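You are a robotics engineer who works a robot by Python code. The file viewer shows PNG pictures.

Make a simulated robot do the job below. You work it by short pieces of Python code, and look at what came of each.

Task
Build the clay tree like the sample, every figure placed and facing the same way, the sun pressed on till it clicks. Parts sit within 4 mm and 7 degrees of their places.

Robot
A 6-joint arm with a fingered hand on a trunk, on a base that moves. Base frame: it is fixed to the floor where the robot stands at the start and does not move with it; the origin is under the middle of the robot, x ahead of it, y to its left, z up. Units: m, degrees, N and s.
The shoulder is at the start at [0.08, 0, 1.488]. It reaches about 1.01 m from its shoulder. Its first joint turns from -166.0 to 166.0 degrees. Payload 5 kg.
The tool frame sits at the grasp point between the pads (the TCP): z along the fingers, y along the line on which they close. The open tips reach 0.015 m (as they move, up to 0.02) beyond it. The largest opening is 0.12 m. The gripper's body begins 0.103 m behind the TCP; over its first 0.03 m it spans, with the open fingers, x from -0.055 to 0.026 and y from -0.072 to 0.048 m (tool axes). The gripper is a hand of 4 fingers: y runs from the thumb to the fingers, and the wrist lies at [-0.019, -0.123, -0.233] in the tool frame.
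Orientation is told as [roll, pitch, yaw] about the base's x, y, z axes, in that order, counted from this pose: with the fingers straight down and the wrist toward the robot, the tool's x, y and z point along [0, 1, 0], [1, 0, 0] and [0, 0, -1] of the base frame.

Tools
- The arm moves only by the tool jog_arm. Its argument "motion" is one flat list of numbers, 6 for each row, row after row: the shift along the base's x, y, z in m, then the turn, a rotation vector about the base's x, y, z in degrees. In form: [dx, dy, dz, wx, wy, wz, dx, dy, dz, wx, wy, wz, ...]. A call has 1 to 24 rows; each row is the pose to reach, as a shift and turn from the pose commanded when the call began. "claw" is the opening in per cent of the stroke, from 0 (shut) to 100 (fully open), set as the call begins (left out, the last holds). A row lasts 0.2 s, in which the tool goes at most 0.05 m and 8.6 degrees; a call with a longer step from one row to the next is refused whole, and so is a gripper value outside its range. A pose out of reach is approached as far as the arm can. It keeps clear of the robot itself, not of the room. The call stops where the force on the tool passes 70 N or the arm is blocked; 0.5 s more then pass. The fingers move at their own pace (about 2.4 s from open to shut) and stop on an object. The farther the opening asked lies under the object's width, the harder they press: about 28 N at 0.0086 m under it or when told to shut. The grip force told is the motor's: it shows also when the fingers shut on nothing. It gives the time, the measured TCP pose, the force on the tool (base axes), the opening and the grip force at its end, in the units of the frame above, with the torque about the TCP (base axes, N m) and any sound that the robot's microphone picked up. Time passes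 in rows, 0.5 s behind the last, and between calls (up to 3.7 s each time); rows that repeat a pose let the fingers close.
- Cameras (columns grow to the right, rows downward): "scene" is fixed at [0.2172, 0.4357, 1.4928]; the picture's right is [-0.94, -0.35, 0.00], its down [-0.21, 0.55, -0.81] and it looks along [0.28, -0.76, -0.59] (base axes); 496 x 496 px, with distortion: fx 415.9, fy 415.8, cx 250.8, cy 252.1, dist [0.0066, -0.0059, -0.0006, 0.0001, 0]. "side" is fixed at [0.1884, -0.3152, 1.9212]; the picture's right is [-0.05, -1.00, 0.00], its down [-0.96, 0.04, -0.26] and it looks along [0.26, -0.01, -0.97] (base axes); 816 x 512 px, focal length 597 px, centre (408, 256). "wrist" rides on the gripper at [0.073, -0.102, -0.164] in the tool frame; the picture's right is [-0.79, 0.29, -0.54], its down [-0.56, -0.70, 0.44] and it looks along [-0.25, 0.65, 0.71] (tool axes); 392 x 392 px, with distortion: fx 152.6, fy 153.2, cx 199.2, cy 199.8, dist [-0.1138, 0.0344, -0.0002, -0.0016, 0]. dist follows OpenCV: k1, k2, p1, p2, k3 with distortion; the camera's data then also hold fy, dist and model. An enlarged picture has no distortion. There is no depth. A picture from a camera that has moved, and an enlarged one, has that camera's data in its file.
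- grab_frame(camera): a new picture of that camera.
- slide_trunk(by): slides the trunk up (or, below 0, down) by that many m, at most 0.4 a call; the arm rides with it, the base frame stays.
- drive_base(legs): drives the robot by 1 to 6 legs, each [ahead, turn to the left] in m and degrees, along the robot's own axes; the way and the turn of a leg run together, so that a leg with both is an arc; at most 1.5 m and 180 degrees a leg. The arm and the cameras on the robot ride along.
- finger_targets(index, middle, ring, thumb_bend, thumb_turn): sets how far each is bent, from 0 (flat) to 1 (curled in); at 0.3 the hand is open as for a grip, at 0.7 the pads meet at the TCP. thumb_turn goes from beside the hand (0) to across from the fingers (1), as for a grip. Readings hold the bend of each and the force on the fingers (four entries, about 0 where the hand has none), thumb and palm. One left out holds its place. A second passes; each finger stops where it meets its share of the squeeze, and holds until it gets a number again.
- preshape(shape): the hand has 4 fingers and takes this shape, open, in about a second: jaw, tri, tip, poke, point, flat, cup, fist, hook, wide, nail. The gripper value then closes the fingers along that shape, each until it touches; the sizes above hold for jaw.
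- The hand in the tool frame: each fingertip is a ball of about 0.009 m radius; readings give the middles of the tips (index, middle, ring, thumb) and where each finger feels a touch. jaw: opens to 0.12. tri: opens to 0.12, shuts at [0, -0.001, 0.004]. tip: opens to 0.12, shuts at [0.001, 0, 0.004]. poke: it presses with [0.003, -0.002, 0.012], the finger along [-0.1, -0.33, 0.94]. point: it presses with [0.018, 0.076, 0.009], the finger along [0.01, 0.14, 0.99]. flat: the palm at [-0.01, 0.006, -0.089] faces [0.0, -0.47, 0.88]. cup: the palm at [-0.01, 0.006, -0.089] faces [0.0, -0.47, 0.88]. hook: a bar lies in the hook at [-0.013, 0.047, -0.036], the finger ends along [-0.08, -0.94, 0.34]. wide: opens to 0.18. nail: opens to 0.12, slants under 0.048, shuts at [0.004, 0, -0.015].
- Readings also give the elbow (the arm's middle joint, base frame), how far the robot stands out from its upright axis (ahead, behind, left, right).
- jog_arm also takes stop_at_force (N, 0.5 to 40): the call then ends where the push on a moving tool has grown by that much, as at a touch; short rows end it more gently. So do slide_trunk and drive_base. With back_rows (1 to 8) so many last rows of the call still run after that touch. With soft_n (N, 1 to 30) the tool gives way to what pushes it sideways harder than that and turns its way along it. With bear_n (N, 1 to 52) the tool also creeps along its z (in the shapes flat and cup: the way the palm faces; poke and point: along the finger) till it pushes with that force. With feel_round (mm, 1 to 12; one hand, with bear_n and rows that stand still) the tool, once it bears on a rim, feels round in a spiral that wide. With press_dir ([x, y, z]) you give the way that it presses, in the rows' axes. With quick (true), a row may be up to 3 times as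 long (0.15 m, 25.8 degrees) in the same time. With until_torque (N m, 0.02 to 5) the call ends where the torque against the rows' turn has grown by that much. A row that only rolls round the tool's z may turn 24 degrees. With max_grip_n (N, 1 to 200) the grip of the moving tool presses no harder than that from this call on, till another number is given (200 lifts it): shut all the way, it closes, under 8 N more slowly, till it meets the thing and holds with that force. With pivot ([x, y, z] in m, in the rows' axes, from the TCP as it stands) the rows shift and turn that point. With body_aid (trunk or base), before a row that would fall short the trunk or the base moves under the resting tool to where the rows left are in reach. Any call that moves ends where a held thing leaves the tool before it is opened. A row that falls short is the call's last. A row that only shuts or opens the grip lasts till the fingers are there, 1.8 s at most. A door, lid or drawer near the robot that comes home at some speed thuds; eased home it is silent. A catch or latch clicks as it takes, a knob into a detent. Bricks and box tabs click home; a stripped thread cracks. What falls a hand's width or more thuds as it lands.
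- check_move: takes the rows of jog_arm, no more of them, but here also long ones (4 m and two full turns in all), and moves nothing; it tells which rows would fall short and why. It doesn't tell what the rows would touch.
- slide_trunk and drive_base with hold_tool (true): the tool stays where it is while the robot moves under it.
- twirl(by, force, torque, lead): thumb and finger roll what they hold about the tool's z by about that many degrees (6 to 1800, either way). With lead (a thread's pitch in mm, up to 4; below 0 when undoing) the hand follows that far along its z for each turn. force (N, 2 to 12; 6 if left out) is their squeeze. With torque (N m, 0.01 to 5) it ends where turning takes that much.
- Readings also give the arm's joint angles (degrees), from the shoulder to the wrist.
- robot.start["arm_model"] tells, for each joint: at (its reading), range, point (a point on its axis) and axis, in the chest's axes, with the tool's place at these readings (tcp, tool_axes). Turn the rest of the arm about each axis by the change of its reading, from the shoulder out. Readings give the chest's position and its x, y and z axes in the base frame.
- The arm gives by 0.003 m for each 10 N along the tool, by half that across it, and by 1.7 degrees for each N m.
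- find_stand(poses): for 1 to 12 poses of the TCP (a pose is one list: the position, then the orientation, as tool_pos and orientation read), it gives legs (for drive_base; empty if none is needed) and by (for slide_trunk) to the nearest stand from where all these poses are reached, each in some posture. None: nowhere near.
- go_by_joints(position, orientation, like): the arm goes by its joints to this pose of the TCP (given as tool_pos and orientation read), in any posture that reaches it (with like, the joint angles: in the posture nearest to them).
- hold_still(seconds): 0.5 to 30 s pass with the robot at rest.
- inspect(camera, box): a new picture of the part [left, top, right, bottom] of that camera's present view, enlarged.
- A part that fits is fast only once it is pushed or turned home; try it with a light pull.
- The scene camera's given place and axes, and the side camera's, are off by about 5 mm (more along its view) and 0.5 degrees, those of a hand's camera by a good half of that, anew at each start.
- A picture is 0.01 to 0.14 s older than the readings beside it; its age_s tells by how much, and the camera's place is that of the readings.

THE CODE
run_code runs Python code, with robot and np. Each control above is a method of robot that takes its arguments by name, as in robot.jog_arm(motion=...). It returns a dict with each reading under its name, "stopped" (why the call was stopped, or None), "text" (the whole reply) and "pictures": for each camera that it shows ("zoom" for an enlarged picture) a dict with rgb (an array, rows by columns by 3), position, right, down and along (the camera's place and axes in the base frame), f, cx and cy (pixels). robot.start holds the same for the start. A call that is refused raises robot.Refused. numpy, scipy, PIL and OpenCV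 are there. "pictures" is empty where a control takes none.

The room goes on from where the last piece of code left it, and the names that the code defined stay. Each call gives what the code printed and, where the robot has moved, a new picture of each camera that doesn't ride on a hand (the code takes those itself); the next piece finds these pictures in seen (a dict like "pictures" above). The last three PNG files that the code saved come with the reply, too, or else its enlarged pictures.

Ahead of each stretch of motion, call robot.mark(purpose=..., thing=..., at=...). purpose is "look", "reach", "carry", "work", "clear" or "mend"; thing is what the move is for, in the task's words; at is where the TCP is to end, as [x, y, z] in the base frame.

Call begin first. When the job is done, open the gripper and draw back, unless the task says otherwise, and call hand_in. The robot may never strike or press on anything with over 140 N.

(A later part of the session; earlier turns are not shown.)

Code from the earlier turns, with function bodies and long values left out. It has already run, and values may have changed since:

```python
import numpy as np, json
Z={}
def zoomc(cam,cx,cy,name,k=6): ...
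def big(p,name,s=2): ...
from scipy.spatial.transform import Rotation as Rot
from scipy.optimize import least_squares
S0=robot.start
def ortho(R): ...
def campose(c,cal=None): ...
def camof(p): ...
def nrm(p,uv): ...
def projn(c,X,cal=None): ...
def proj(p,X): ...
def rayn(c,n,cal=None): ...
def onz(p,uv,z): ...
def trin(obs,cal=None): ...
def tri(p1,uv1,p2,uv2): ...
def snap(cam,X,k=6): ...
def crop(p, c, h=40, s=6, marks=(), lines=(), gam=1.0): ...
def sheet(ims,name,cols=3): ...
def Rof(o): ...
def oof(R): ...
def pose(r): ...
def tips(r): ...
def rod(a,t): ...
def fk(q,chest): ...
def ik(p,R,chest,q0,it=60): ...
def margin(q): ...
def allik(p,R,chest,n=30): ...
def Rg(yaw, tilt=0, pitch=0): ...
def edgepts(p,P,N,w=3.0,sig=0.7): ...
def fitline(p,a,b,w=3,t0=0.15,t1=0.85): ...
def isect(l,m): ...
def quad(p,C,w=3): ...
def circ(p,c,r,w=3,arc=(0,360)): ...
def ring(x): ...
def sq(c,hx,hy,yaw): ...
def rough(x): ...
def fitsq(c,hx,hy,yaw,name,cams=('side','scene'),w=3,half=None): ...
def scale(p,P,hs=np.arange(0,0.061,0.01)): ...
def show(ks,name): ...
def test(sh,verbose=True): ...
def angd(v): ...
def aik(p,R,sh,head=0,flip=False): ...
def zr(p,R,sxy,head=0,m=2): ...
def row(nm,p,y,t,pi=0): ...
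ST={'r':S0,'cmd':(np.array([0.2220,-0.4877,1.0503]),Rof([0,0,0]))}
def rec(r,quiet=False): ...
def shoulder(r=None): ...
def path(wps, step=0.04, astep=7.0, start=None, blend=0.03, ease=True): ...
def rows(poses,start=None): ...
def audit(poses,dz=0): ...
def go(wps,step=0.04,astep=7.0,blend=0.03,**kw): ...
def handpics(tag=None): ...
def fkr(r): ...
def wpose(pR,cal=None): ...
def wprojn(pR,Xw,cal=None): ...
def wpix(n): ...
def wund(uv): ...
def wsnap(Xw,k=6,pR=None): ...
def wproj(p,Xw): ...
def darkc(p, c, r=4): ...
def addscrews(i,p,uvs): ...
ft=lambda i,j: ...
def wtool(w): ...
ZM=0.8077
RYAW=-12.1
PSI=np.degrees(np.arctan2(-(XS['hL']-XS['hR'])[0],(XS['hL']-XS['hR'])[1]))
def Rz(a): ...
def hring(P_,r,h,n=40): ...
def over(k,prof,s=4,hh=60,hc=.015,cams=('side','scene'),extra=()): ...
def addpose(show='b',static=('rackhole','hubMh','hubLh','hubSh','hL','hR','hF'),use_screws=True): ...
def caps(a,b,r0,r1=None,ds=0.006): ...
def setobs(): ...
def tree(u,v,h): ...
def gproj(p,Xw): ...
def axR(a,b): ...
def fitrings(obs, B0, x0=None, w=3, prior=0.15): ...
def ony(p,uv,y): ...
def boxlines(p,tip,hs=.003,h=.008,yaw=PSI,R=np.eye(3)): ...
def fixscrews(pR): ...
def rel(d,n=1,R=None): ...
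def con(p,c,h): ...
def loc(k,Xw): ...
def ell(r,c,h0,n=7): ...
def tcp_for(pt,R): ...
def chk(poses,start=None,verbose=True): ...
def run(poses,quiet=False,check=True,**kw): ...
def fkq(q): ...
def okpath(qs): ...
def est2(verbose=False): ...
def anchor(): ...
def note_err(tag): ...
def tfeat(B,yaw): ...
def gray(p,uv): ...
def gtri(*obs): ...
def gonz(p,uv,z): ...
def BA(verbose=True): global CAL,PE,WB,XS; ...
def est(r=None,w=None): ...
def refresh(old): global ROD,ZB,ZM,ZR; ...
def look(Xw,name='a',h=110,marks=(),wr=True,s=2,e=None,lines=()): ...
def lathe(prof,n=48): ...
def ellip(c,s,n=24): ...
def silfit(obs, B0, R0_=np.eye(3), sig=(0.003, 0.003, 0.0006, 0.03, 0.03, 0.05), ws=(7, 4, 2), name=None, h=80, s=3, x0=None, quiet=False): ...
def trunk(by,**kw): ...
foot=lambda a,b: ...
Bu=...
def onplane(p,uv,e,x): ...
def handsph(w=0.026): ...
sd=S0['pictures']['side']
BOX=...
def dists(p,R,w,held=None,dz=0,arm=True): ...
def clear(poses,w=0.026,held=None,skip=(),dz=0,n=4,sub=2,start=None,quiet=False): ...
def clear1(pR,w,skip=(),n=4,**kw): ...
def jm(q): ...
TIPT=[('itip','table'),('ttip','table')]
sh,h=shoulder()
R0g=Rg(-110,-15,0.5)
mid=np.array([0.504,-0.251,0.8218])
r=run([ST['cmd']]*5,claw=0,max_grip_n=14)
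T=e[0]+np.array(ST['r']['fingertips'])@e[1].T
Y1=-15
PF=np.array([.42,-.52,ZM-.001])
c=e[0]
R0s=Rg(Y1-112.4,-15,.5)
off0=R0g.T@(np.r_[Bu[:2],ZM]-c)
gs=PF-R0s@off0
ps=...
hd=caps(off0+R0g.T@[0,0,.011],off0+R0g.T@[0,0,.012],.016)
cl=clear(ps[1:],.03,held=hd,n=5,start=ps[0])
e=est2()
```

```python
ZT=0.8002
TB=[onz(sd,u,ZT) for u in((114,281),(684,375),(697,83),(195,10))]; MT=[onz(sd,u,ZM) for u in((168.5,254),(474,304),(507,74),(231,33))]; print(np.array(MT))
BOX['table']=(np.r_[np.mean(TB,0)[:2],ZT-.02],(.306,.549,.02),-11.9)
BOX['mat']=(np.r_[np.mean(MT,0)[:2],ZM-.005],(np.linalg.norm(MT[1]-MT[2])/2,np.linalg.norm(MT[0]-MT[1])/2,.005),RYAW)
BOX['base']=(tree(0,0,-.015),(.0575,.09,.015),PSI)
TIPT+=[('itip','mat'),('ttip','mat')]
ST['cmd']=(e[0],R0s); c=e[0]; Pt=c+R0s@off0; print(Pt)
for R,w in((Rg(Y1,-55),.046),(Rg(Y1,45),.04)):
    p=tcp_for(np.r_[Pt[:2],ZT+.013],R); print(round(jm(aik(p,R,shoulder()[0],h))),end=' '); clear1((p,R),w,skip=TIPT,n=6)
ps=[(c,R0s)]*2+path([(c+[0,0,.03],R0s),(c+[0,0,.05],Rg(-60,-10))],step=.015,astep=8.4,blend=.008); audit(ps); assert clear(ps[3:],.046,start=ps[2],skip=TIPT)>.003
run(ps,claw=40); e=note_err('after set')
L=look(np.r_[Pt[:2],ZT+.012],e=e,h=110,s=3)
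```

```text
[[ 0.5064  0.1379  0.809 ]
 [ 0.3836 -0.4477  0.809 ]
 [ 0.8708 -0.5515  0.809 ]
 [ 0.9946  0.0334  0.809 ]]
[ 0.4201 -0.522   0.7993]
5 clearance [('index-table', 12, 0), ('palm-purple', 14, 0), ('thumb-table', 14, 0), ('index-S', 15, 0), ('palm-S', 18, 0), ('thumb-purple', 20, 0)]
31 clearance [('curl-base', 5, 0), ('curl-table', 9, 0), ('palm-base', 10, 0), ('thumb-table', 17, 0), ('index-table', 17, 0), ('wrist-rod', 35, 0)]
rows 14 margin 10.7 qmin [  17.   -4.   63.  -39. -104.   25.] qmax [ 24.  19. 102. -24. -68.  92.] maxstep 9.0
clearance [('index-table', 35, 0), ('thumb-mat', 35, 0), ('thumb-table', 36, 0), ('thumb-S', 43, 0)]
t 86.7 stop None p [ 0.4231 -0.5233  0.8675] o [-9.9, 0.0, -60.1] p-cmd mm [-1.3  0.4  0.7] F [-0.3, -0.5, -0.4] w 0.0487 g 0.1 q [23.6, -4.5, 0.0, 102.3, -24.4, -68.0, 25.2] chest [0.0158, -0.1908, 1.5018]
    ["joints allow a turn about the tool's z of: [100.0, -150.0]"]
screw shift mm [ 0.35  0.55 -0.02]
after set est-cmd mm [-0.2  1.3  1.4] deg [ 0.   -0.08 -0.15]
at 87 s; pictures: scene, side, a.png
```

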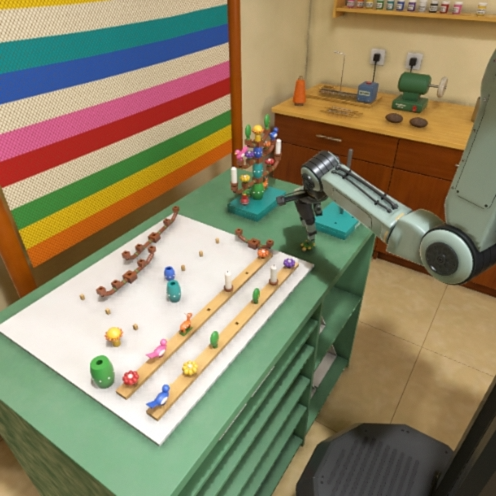

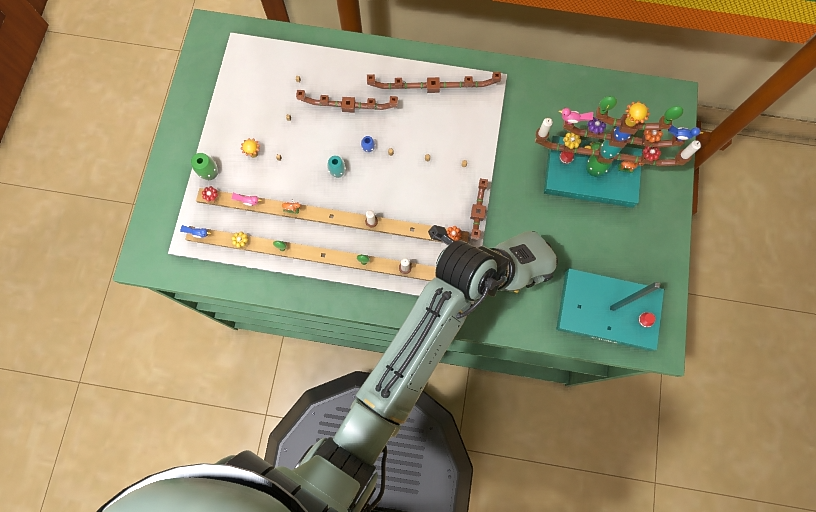

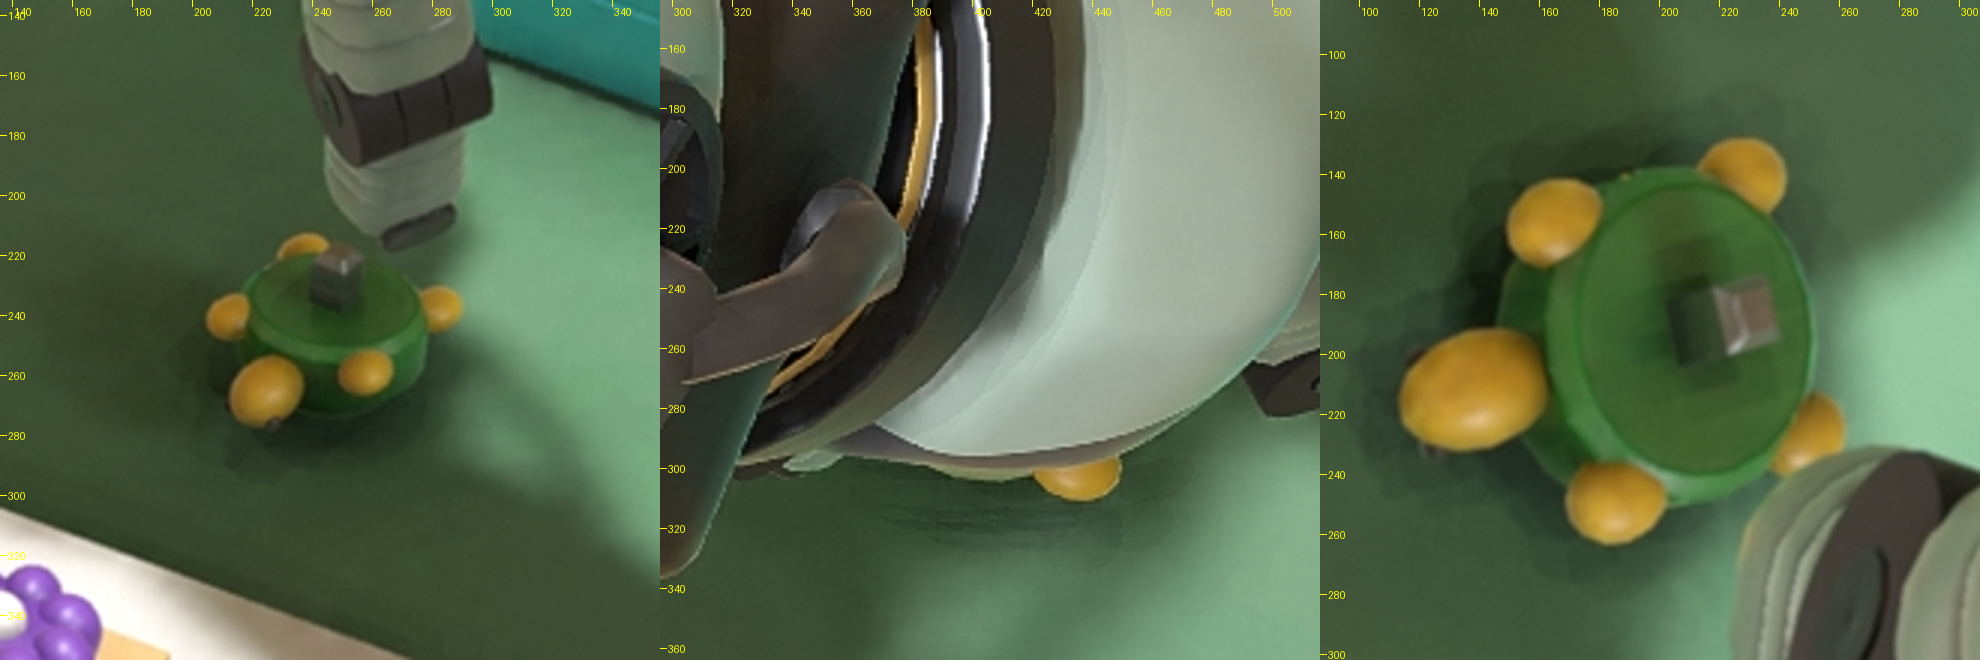

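```python
TF={'RL':(12,11.5,3),'RR':(-12,11.5,3),'FL':(12,-11.5,3),'FR':(-12,-11.5,3),'head':(0,-20.3,6),'peg':(0,0,-8.3)}
def pnp(obs,B0,R0_,sig=(.01,.01,.002,.3,.3,.3),model=TF):
    f=lambda x:np.r_[np.ravel([(gproj(p,B0+x[:3]+Rot.from_rotvec(x[3:]).as_matrix()@R0_@(np.array(model[k] if isinstance(k,str) else k)*1e-3))-u)*(0.6 if 'pR' in p else 1) for p,k,u in obs]),x/np.array(sig)]
    s=least_squares(f,np.zeros(6),x_scale=[.001]*3+[.02]*3,loss='soft_l1'); print('res',f(s.x)[:-6].round(1))
    return B0+s.x[:3],Rot.from_rotvec(s.x[3:]).as_matrix()@R0_
b,w_=L['scene'],L['wrist']
Bu,Ru=pnp([(b,'head',(225,265)),(b,'FL',(212.5,240.5)),(b,'FR',(257.5,259)),(b,'RR',(282,238)),(b,'peg',(248.5,220)),(w_,'head',(138,211.5)),(w_,'FL',(165,156)),(w_,'FR',(185.5,249.5)),(w_,'RL',(227.5,141)),(w_,'RR',(248.5,226.5)),(w_,'peg',(230,186.5))],np.r_[Pt[:2],ZT+.0183],Rz(-15)@Rot.from_euler('x',180,degrees=True).as_matrix())
print(Bu,Ru,'head dir',np.degrees(np.arctan2(-Ru[1,1],-Ru[0,1])))
```

```text
res [-0.4 -1.1  0.7  0.6 -0.3  0.4  0.4 -0.5  1.6 -0.6  0.1  0.3 -1.7  0.9 -2.  -0.9  0.2  0.2 -0.4 -0.7  0.6 -0.4]
[ 0.4193 -0.5223  0.8186] [[ 0.9593 -0.2821  0.0126]
 [-0.2823 -0.9592  0.0171]
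 [ 0.0072 -0.02   -0.9998]] head dir 73.61092930066125
at 87 s; pictures: none, as the robot has not moved
```

```python
Y1=-16.4; Rf1=Rg(Y1,-55,0.5); Pc=Bu+Ru@[0,0,.0043]; g=tcp_for(Pc,Rf1); print(Pc)
ST['cmd']=(e[0],ST['cmd'][1])
ps=path([(g+[0,0,.04],Rg(-25,-42,.5)),(g+[0,0,.022],Rf1)],step=.02,astep=8.4,blend=.008); audit(ps+[(g,Rf1)]); assert clear(ps+[(g,Rf1)],.046,skip=TIPT,n=6)>.005
robot.mark(purpose='mend',thing='turtle',at=g.tolist())
run(ps); e=note_err('flip hover'); ST['cmd']=(e[0],Rf1)
run(path([(g+[0,0,.012],Rf1),(g,Rf1)],step=.006,ease=False,blend=0),stop_at_force=3); e=note_err('flip grasp')
T=e[0]+np.array(ST['r']['fingertips'])@e[1].T; print((T[[0,3]]-Bu)@Ru*1e3)
L=look(Pc,marks=[T[0],T[3]]+[Bu+Ru@np.array(v)*1e-3 for v in TF.values()],e=e,h=110,s=3)
```

```text
[ 0.4194 -0.5222  0.8143]
rows 10 margin 44.9 qmin [ 11. -12.  85. -66. -67.   3.] qmax [ 23.  -5. 102. -26. -40.  23.] maxstep 10.0
clearance [('index-table', 14, 9), ('palm-purple', 15, 9), ('thumb-table', 15, 9), ('index-S', 15, 9), ('palm-S', 19, 9), ('thumb-purple', 21, 9)]
t 88.8 stop None p [ 0.4221 -0.5215  0.8368] o [-55.0, -0.4, -16.0] p-cmd mm [ 0.4 -2.  -2.3] F [-0.1, 0.1, -1.0] w 0.0487 g 0.0 q [11.4, -11.8, 0.0, 89.8, -62.2, -40.9, 9.5] chest [0.0156, -0.1907, 1.5018]
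    ["joints allow a turn about the tool's z of: [100.0, -170.0]"]
screw shift mm [ 0.15 -0.36  0.07]
flip hover est-cmd mm [ 0.4 -1.3 -1.4] deg [ 0.   -0.03  0.02]
t 90.1 stop None p [ 0.4231 -0.5202  0.8155] o [-54.9, -0.3, -16.0] p-cmd mm [ 1.4 -0.7 -1.6] F [-0.2, 0.8, 0.5] w 0.0487 g 0.1 q [11.2, -10.7, 0.0, 85.1, -66.1, -39.6, 14.7] chest [0.0158, -0.1908, 1.5018]
    ["joints allow a turn about the tool's z of: [80.0, -160.0]"]
screw shift mm [-0.03 -0.18  0.01]
flip grasp est-cmd mm [ 0.7 -0.3 -0.2] deg [ 0.07  0.01 -0.03]
[[ 35.2147   0.232    4.612 ]
 [-31.2849  -0.3578   2.535 ]]
at 90 s; pictures: scene, side, a.png
```

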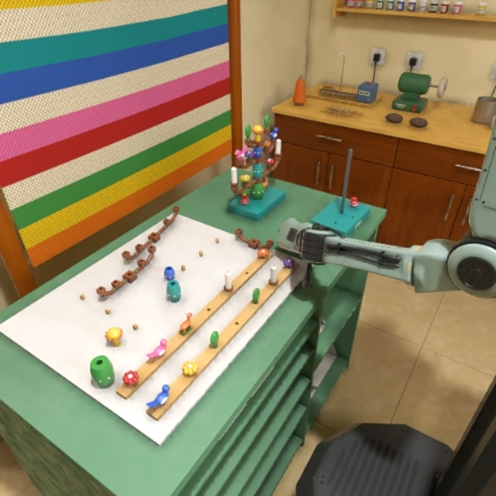

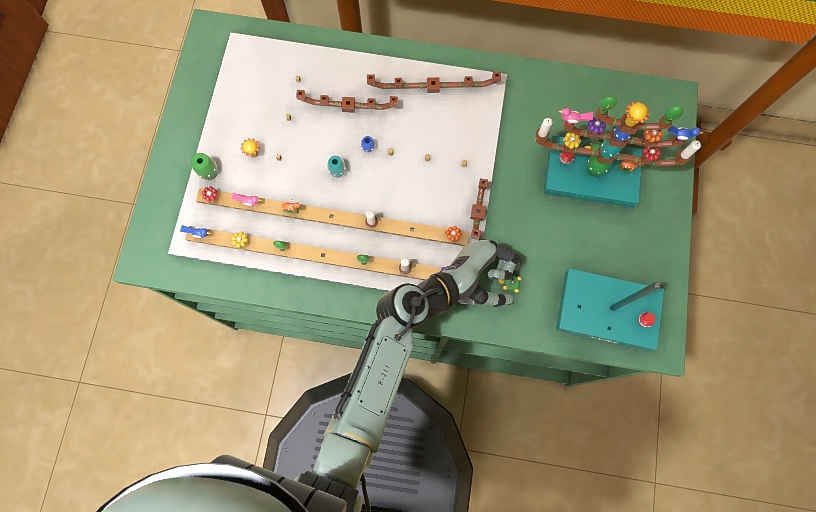

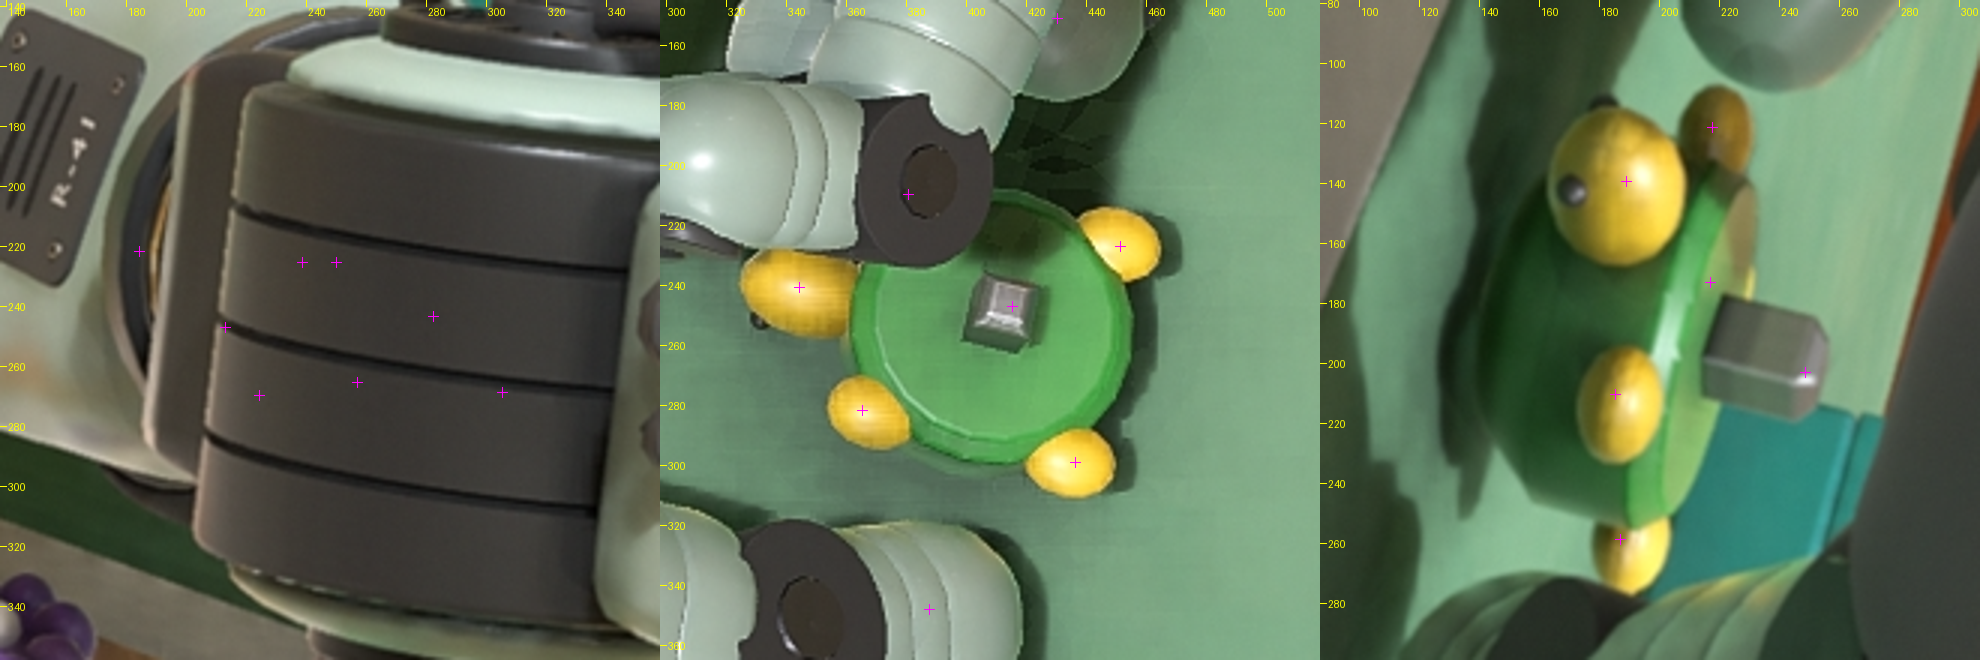

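```python
r=run(rel([-.0005,0,-.001])*6,claw=0,max_grip_n=14); print(r['fingertips'],r['finger forces'])
e=est2(True); assert r['grasp_force']>10 and r['gripper_width']>.02
L=look(Pc,e=e,name='c'); a,w_=L['side'],L['wrist']
ST['cmd']=(e[0],Rf1); Rf2=Rg(Y1,46,0.5); pin=Rf1.T@(Pc-e[0]); print(pin)
PS=np.array([Pc[0]+.005,Pc[1]+.017,ZT+.0161])
def atp(P_,R): return (np.array(P_)-R@pin,R)
ps=[atp(Pc+[0,0,.008],Rf1)]+[atp(Pc+(PS-Pc)*t*[1,1,0]+[0,0,.018+.004*np.sin(np.pi*t)],Rg(Y1,-55+101*t,.5)) for t in np.linspace(0.04,1,14)]+[atp(PS+[0,0,.006],Rf2)]
audit(ps); assert clear(ps+[atp(PS-[.002,.007,.002],Rf2)],.03,skip=TIPT,n=6)>.004
run(ps); e=note_err('flipped'); print(ST['r']['finger forces'])
Pn=e[0]+e[1]@pin; Rn=e[1]@Rf1.T@Ru; Bn=Pn-Rn@[0,0,.0043]
L=look(Pn,marks=[Bn+Rn@np.array(v)*1e-3 for v in TF.values()],e=e,h=110,s=3)
```

```text
t 91.7 stop None p [ 0.4216 -0.5188  0.8166] o [-54.9, -0.3, -16.0] p-cmd mm [0.4 0.7 0.5] F [0.0, -0.3, 0.4] w 0.027 g 14.0 q [11.0, -10.8, 0.0, 85.2, -66.1, -39.7, 14.8] chest [0.0157, -0.1908, 1.5018]
    ['mean force: [0.12, -0.15, -0.04]', 'touch: [[0.0011, 0.0126, 0.005], -, -, [-0.0007, -0.0171, 0.0046]]', "joints allow a turn about the tool's z of: [80.0, -160.0]"]
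[[0.0023, 0.0189, 0.0043], [-0.0102, -0.0045, -0.0592], [-0.0334, -0.009, -0.0689], [0.0001, -0.024, 0.0028]] [11.2, 0.0, 0.0, 0.0, 11.2, 0.1]
screw shift mm [ 0.   -0.48  0.05]
[ 0.     -0.0015  0.0049]
rows 16 margin 29.3 qmin [ 11. -12.  52. -65. -86. -51.] qmax [ 59.  18. 101.  56. -40.  13.] maxstep 15.0
clearance [('curl-table', 10, 16), ('palm-base', 10, 16), ('curl-base', 11, 16), ('index-S', 18, 0), ('index-table', 18, 0), ('thumb-table', 18, 16)]
t 95.3 stop None p [ 0.4244 -0.5103  0.8262] o [45.8, -0.4, -16.7] p-cmd mm [-0.4 -1.2  0.5] F [-0.1, 1.0, 0.5] w 0.0255 g 13.5 q [59.0, 18.2, 0.0, 51.6, 56.4, -84.5, -51.2] chest [0.0158, -0.1906, 1.5018]
    ['touch: [[-0.0005, 0.0129, 0.0054], -, -, [-0.0009, -0.0162, 0.0038]]', "joints allow a turn about the tool's z of: [150.0, -20.0]"]
screw shift mm [ 0.47  0.44 -0.05]
flipped est-cmd mm [ 0.2 -1.3  0.3] deg [-0.15 -0.06  0.02]
[11.5, 0.0, 0.0, 0.0, 11.7, 0.1]
at 95 s; pictures: scene, side, c.png, a.png
```

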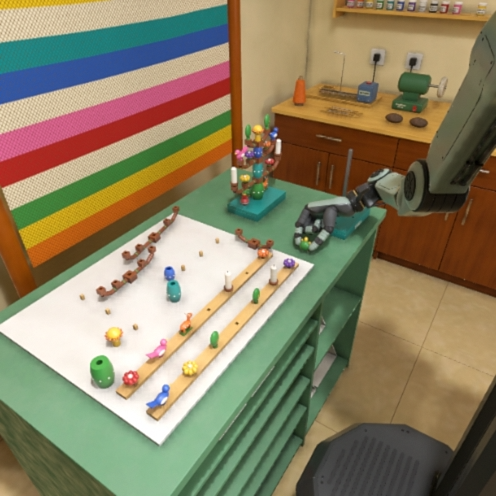

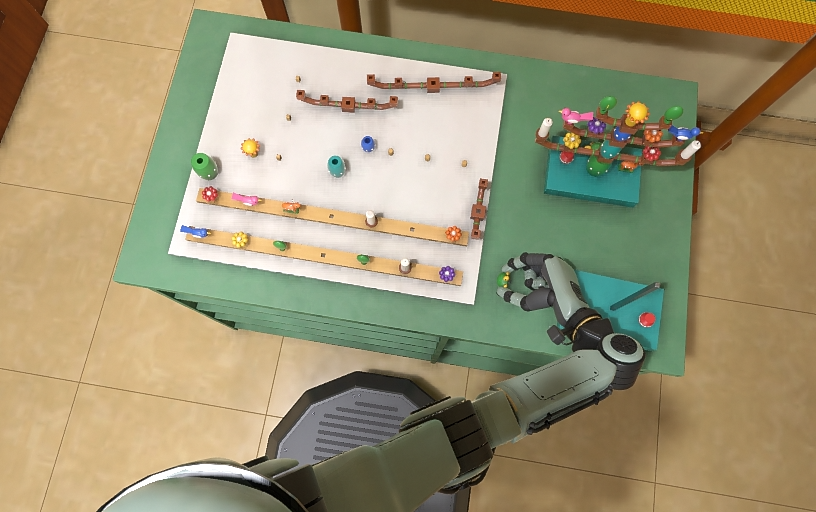

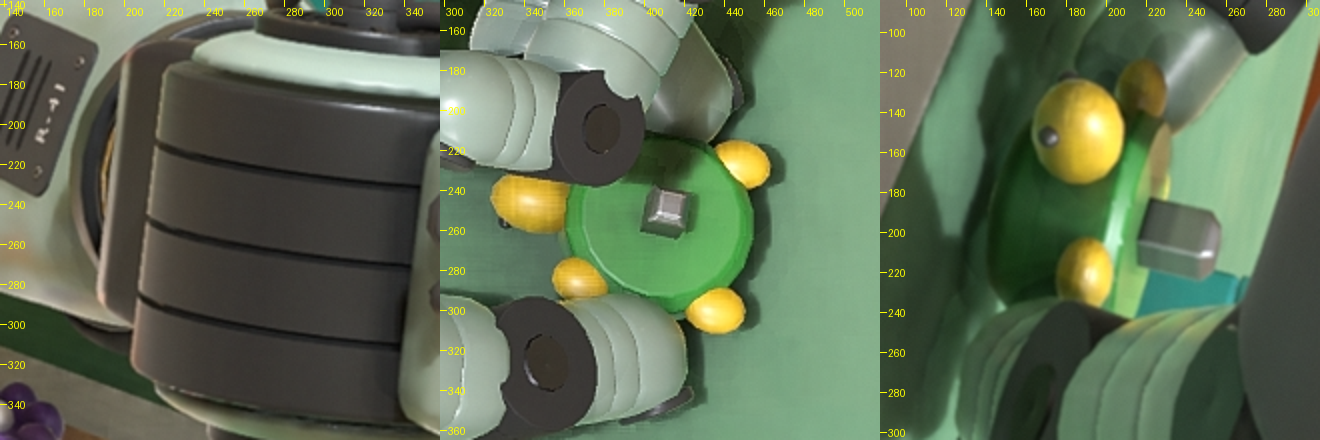

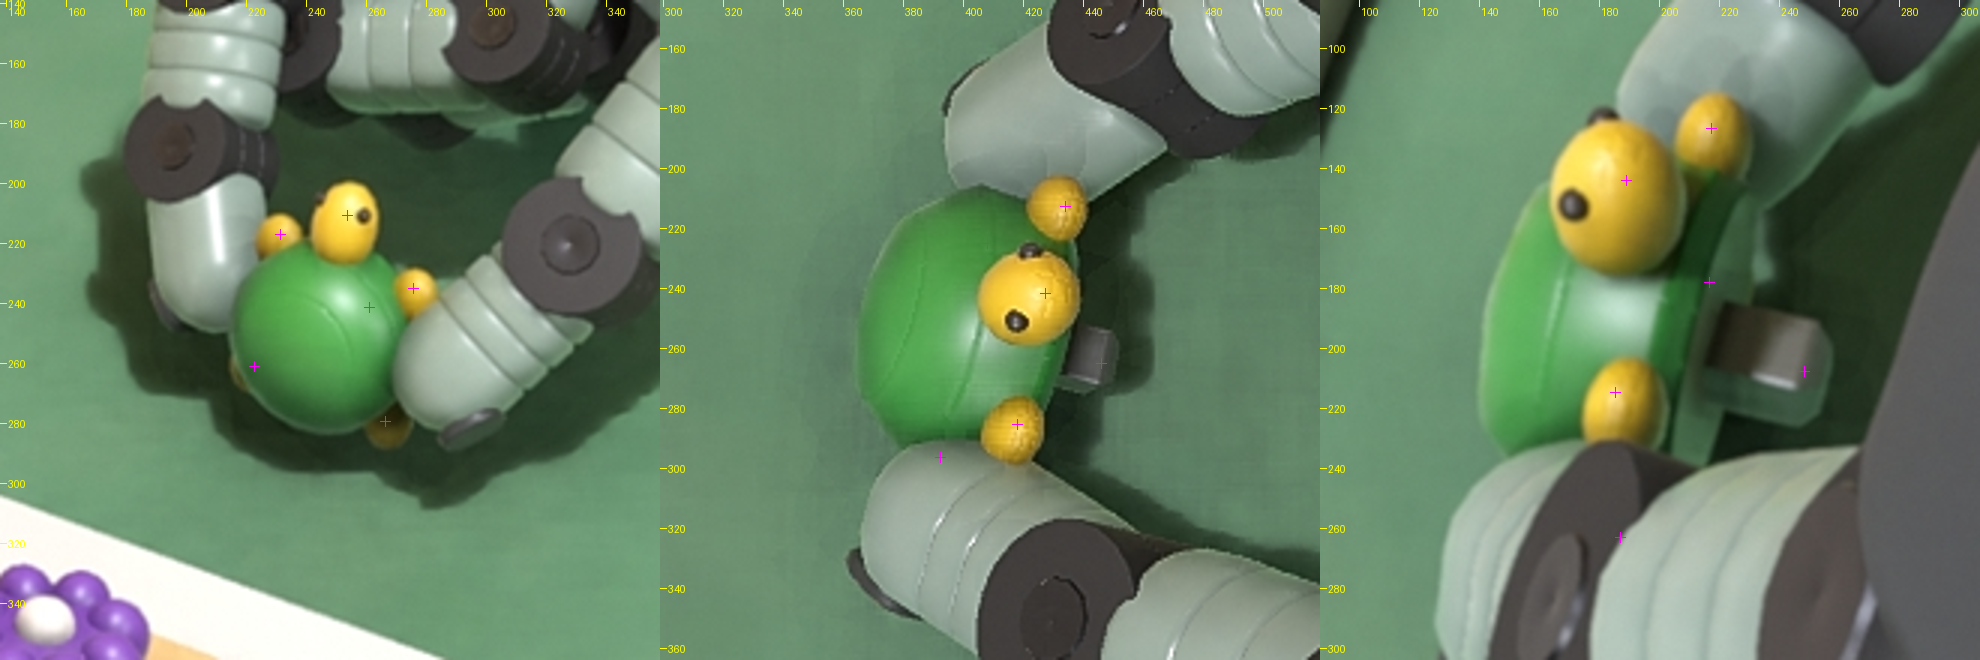

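```python
ST['cmd']=(e[0],Rf2); Rf3=Rg(Y1,50,.5); P2=np.r_[Pn[0]+.003,Pn[1]+.008,ZT+.0157]
ps=[atp(P2+[0,0,.005],Rf3)]+[atp(P2+[0,0,z],Rf3) for z in(.003,.001,-.001,-.003)]
audit(ps); assert clear(ps[:3]+[atp(P2-[.002,.007,.002],Rf3)],.03,skip=TIPT,n=6)>.002
r=run(ps,stop_at_force=2); e=est2(); print('P height',(e[0]+e[1]@pin)[2]-ZT)
dr=Rz(Y1)@np.array([0,-.007,0])
r=run([ST['cmd']]*2+rel(dr,5)+[(ST['cmd'][0]+dr,ST['cmd'][1])],max_grip_n=3,bear_n=2,press_dir=[0,0,-1]); e=est2(); Pn=e[0]+e[1]@pin; print('P',Pn,Pn[2]-ZT)
ST['cmd']=(e[0],Rf3)
Rn=e[1]@Rf1.T@Ru; Bn=Pn-Rn@[0,0,.0043]
L=look(Pn,marks=[Bn+Rn@np.array(v)*1e-3 for v in TF.values()],e=e,h=110,s=3)
```

```text
rows 5 margin 30.2 qmin [ 59.  20.  42.  59. -85. -54.] qmax [ 59.  21.  45.  59. -84. -52.] maxstep 1.0
clearance [('palm-base', 4, 3), ('curl-table', 5, 3), ('curl-base', 8, 3), ('thumb-table', 16, 3), ('index-table', 18, 3), ('wrist-base', 30, 3)]
t 96.9 stop stopped in row 5: the force on the tool changed by as much as was asked; the commanded pose now lies on the row's line, as far along as the tool got p [ 0.4262 -0.5018  0.8202] o [49.8, -0.2, -16.8] p-cmd mm [0. 0. 0.] F [0.5, 0.4, 1.3] w 0.0255 g 13.5 q [58.9, 20.5, 0.0, 44.4, 58.5, -84.3, -53.0] chest [0.0157, -0.1908, 1.5018]
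    ['touch: [[-0.0006, 0.0129, 0.006], -, -, [-0.0003, -0.016, 0.0042]]', "joints allow a turn about the tool's z of: [140.0, -10.0]", "stopped in row 5: the force on the tool changed by as much as was asked; the commanded pose now lies on the row's line, as far along as the tool got"]
P height 0.016979502639988597
t 98.8 stop None p [ 0.4267 -0.508   0.819 ] o [49.9, -0.1, -16.8] p-cmd mm [ 2.5  0.5 -1.2] F [0.2, 0.7, 2.2] w 0.0286 g 3.0 q [59.3, 21.9, 0.0, 41.9, 58.5, -84.1, -54.1] chest [0.0156, -0.191, 1.5018]
    ['touch: [[0.0009, 0.0131, 0.0063], -, -, [0.0002, -0.016, 0.0051]]', "joints allow a turn about the tool's z of: [140.0, -10.0]"]
P [ 0.4258 -0.5036  0.8156] 0.015446350008481158
at 99 s; pictures: scene, side, a.png
```

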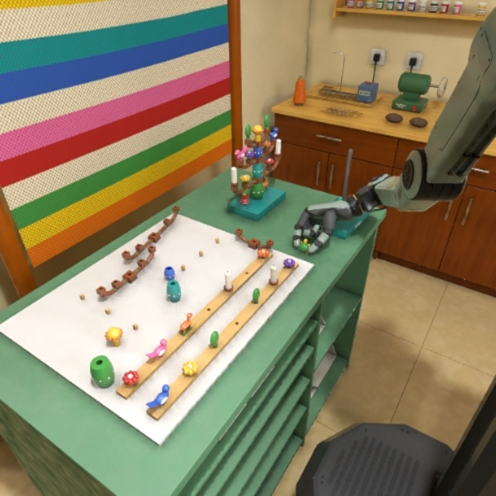

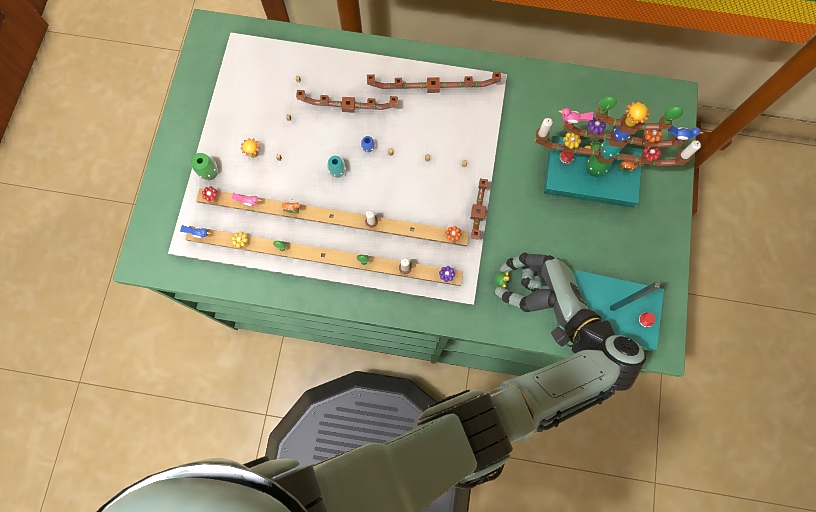

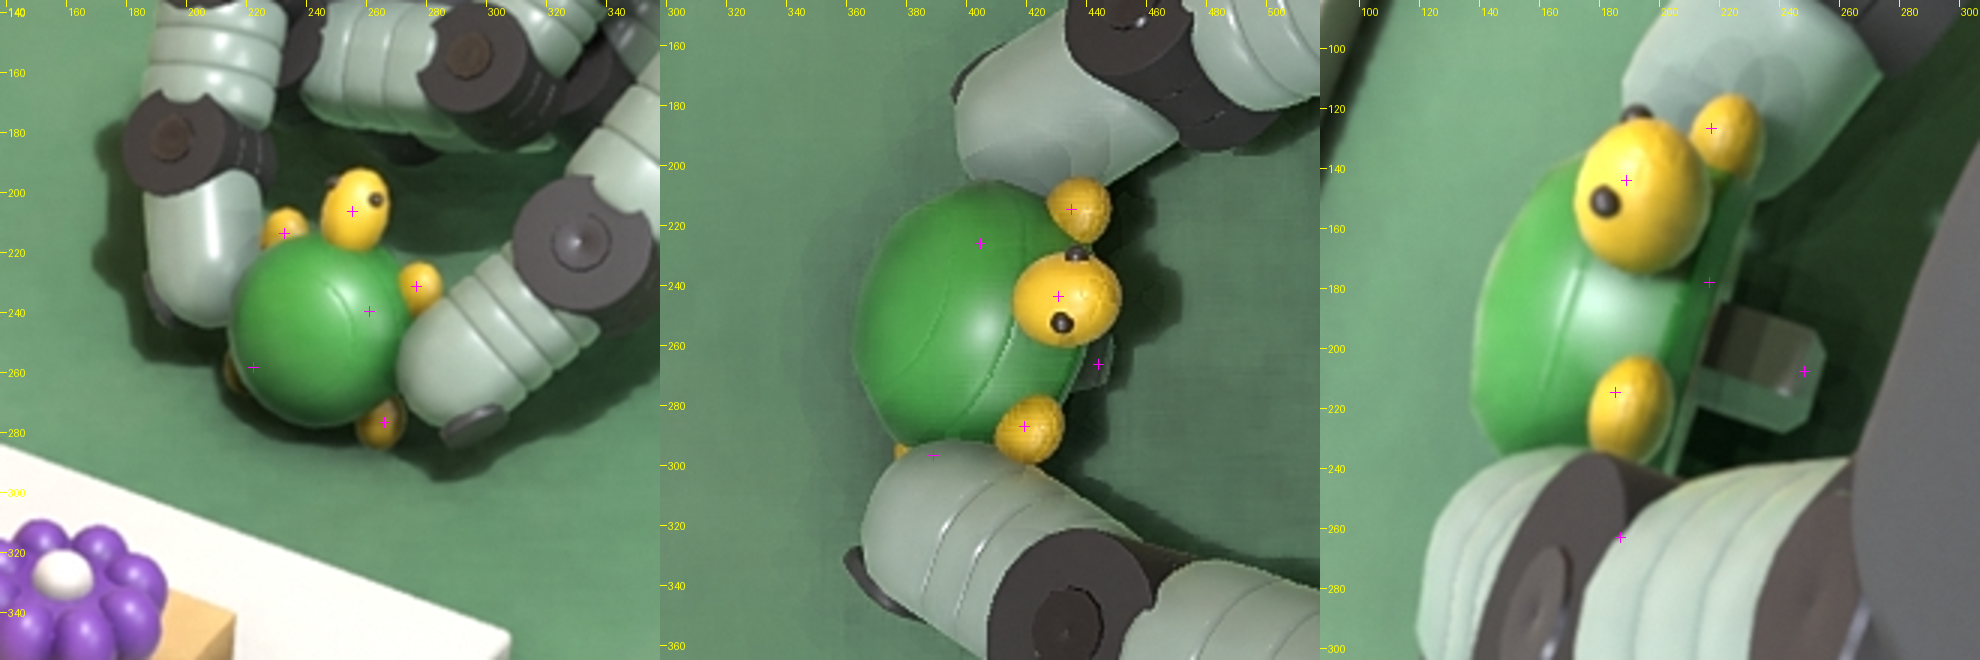

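```python
def tfit(L,side,scene,wrist,B,R):
    obs=[(L[c],k,u) for c,d in(('side',side),('scene',scene),('wrist',wrist)) for k,u in d.items()]
    B,R=pnp(obs,B,R); print('origin',B,'theta',np.degrees(np.arccos(-R[2,2])).round(1),'x axis',R[:,0]); return B,R
Bn,Rn=tfit(L,{'head':(433.5,245),'FL':(437.5,214.5),'FR':(421,288)},{'head':(256,206),'FL':(233,212),'FR':(277.5,231),'RR':(264,276.5)},{'head':(194,148),'FL':(221.5,129),'FR':(190.5,221)},Bn,Rn)
clear1(atp(Pn+Rz(Y1)@[0,-.004,-.002],Rf3),.03,skip=TIPT)
dr=Rz(Y1)@np.array([0,-.004,0])
r=run([ST['cmd']]+rel(dr,4)+[(ST['cmd'][0]+dr,ST['cmd'][1])],max_grip_n=1,bear_n=1.2,press_dir=[0,0,-1]); e=est2(); Pn=e[0]+e[1]@pin; print('P',Pn,Pn[2]-ZT)
ST['cmd']=(e[0],Rf3); Bp=Pn-Rn@[0,0,.0043]
L=look(Pn,marks=[Bp+Rn@np.array(v)*1e-3 for v in TF.values()],e=e,h=110,s=3)
```

```text
res [ 0.1  0.5  0.3  0.5  0.6 -0.4  1.   0.6  0.3  0.9 -0.2  1.4  0.4  0.5 -0.2 -0.8 -0.3 -1.5 -0.2 -2.5]
origin [ 0.4251 -0.5082  0.814 ] theta 107.6 x axis [ 0.957  -0.2883  0.033 ]
clearance [('palm-base', 3, 0), ('curl-table', 5, 0), ('curl-base', 7, 0), ('thumb-table', 16, 0)]
t 100.2 stop None p [ 0.4242 -0.5125  0.8199] o [49.7, -0.3, -16.8] p-cmd mm [-0.9 -1.   1.1] F [0.3, -0.9, 0.0] w 0.0255 g 1.2 q [59.6, 22.5, 0.0, 41.0, 58.4, -84.1, -54.5] chest [0.0157, -0.191, 1.5018]
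    ['touch: [[-0.0001, 0.0136, 0.0069], -, -, [-0.0018, -0.0159, 0.0065]]', "joints allow a turn about the tool's z of: [140.0, -10.0]"]
P [ 0.4248 -0.5076  0.8161] 0.01593660068722158
at 100 s; pictures: scene, side, a.png
```

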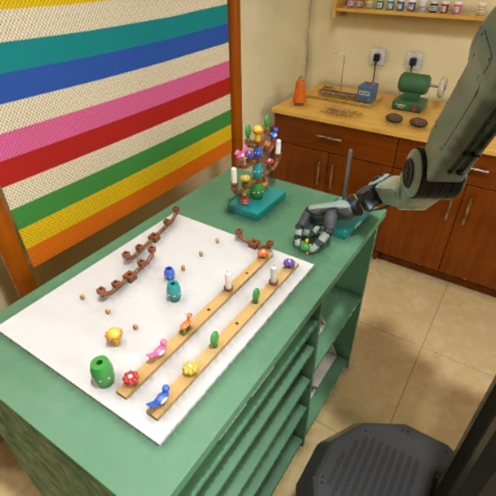

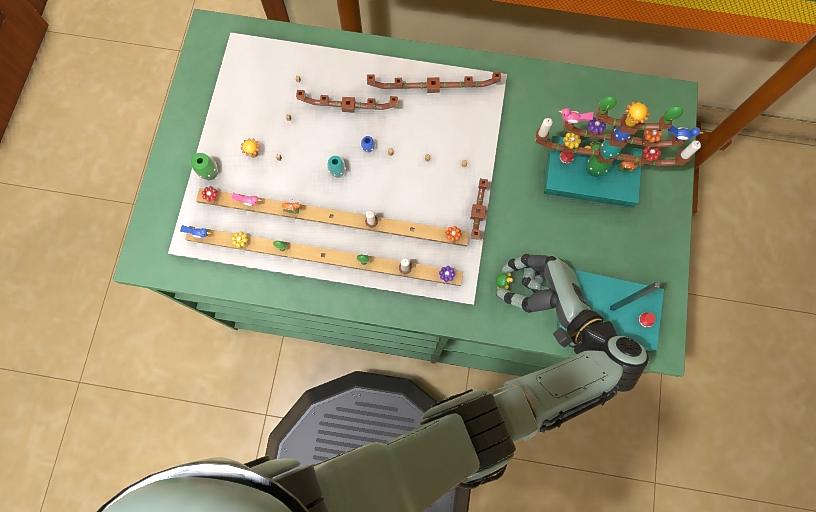

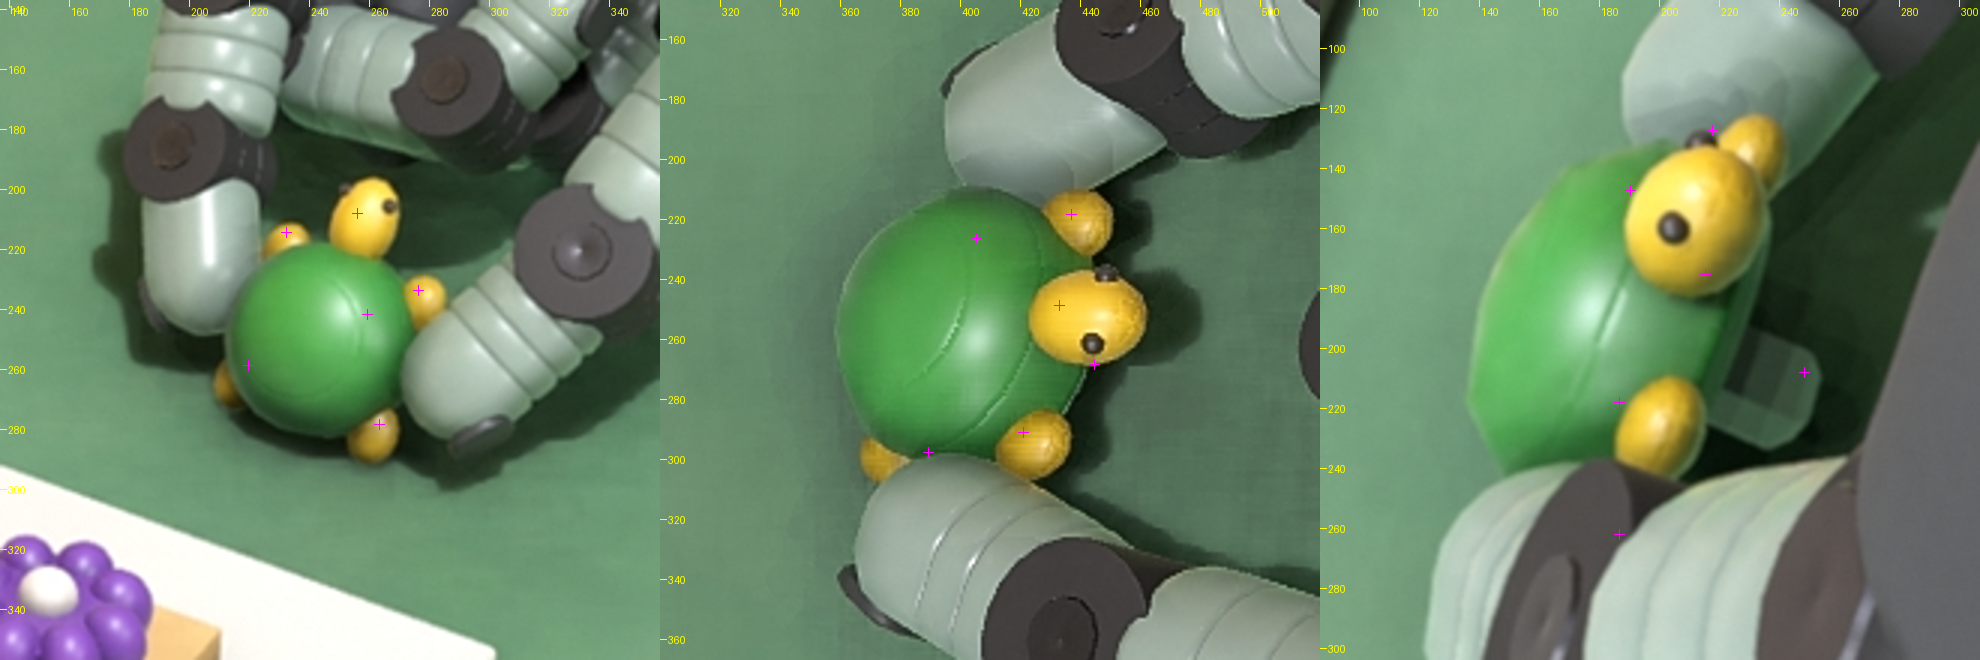

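```python
c=ST['cmd'][0]
ps=[(c,Rf3)]*3+path([(c+[0,0,.015],Rg(Y1,42,.5)),(c+[0,0,.04],Rg(Y1-8,5,.5))],step=.012,astep=8.4,blend=.006); audit(ps)
assert clear(ps[3:],.046,skip=TIPT)>.002
run(ps,claw=40,max_grip_n=14); e=note_err('above turtle')
L=look(np.r_[Pn[:2],ZT+.012],e=e,h=110,s=3)
```

```text
rows 10 margin 30.6 qmin [ 44.  -4.  41.  24. -84. -55.] qmax [ 60.  23. 100.  59. -66. -33.] maxstep 13.0
clearance [('palm-base', 8, 0), ('curl-table', 10, 0), ('curl-base', 11, 0), ('thumb-table', 21, 0)]
t 104.1 stop None p [ 0.4248 -0.5129  0.8577] o [5.0, -0.7, -24.2] p-cmd mm [-0.4 -1.2 -1.6] F [0.1, 0.2, 0.0] w 0.0444 g 0.0 q [44.3, -4.0, 0.0, 99.7, 24.4, -66.1, -33.6] chest [0.0163, -0.1909, 1.5026]
    ["joints allow a turn about the tool's z of: [140.0, -120.0]"]
screw shift mm [-0.04  0.28 -0.07]
above turtle est-cmd mm [ 0.2 -0.4  0.1] deg [-0.02 -0.2   0.19]
at 104 s; pictures: scene, side, a.png
```

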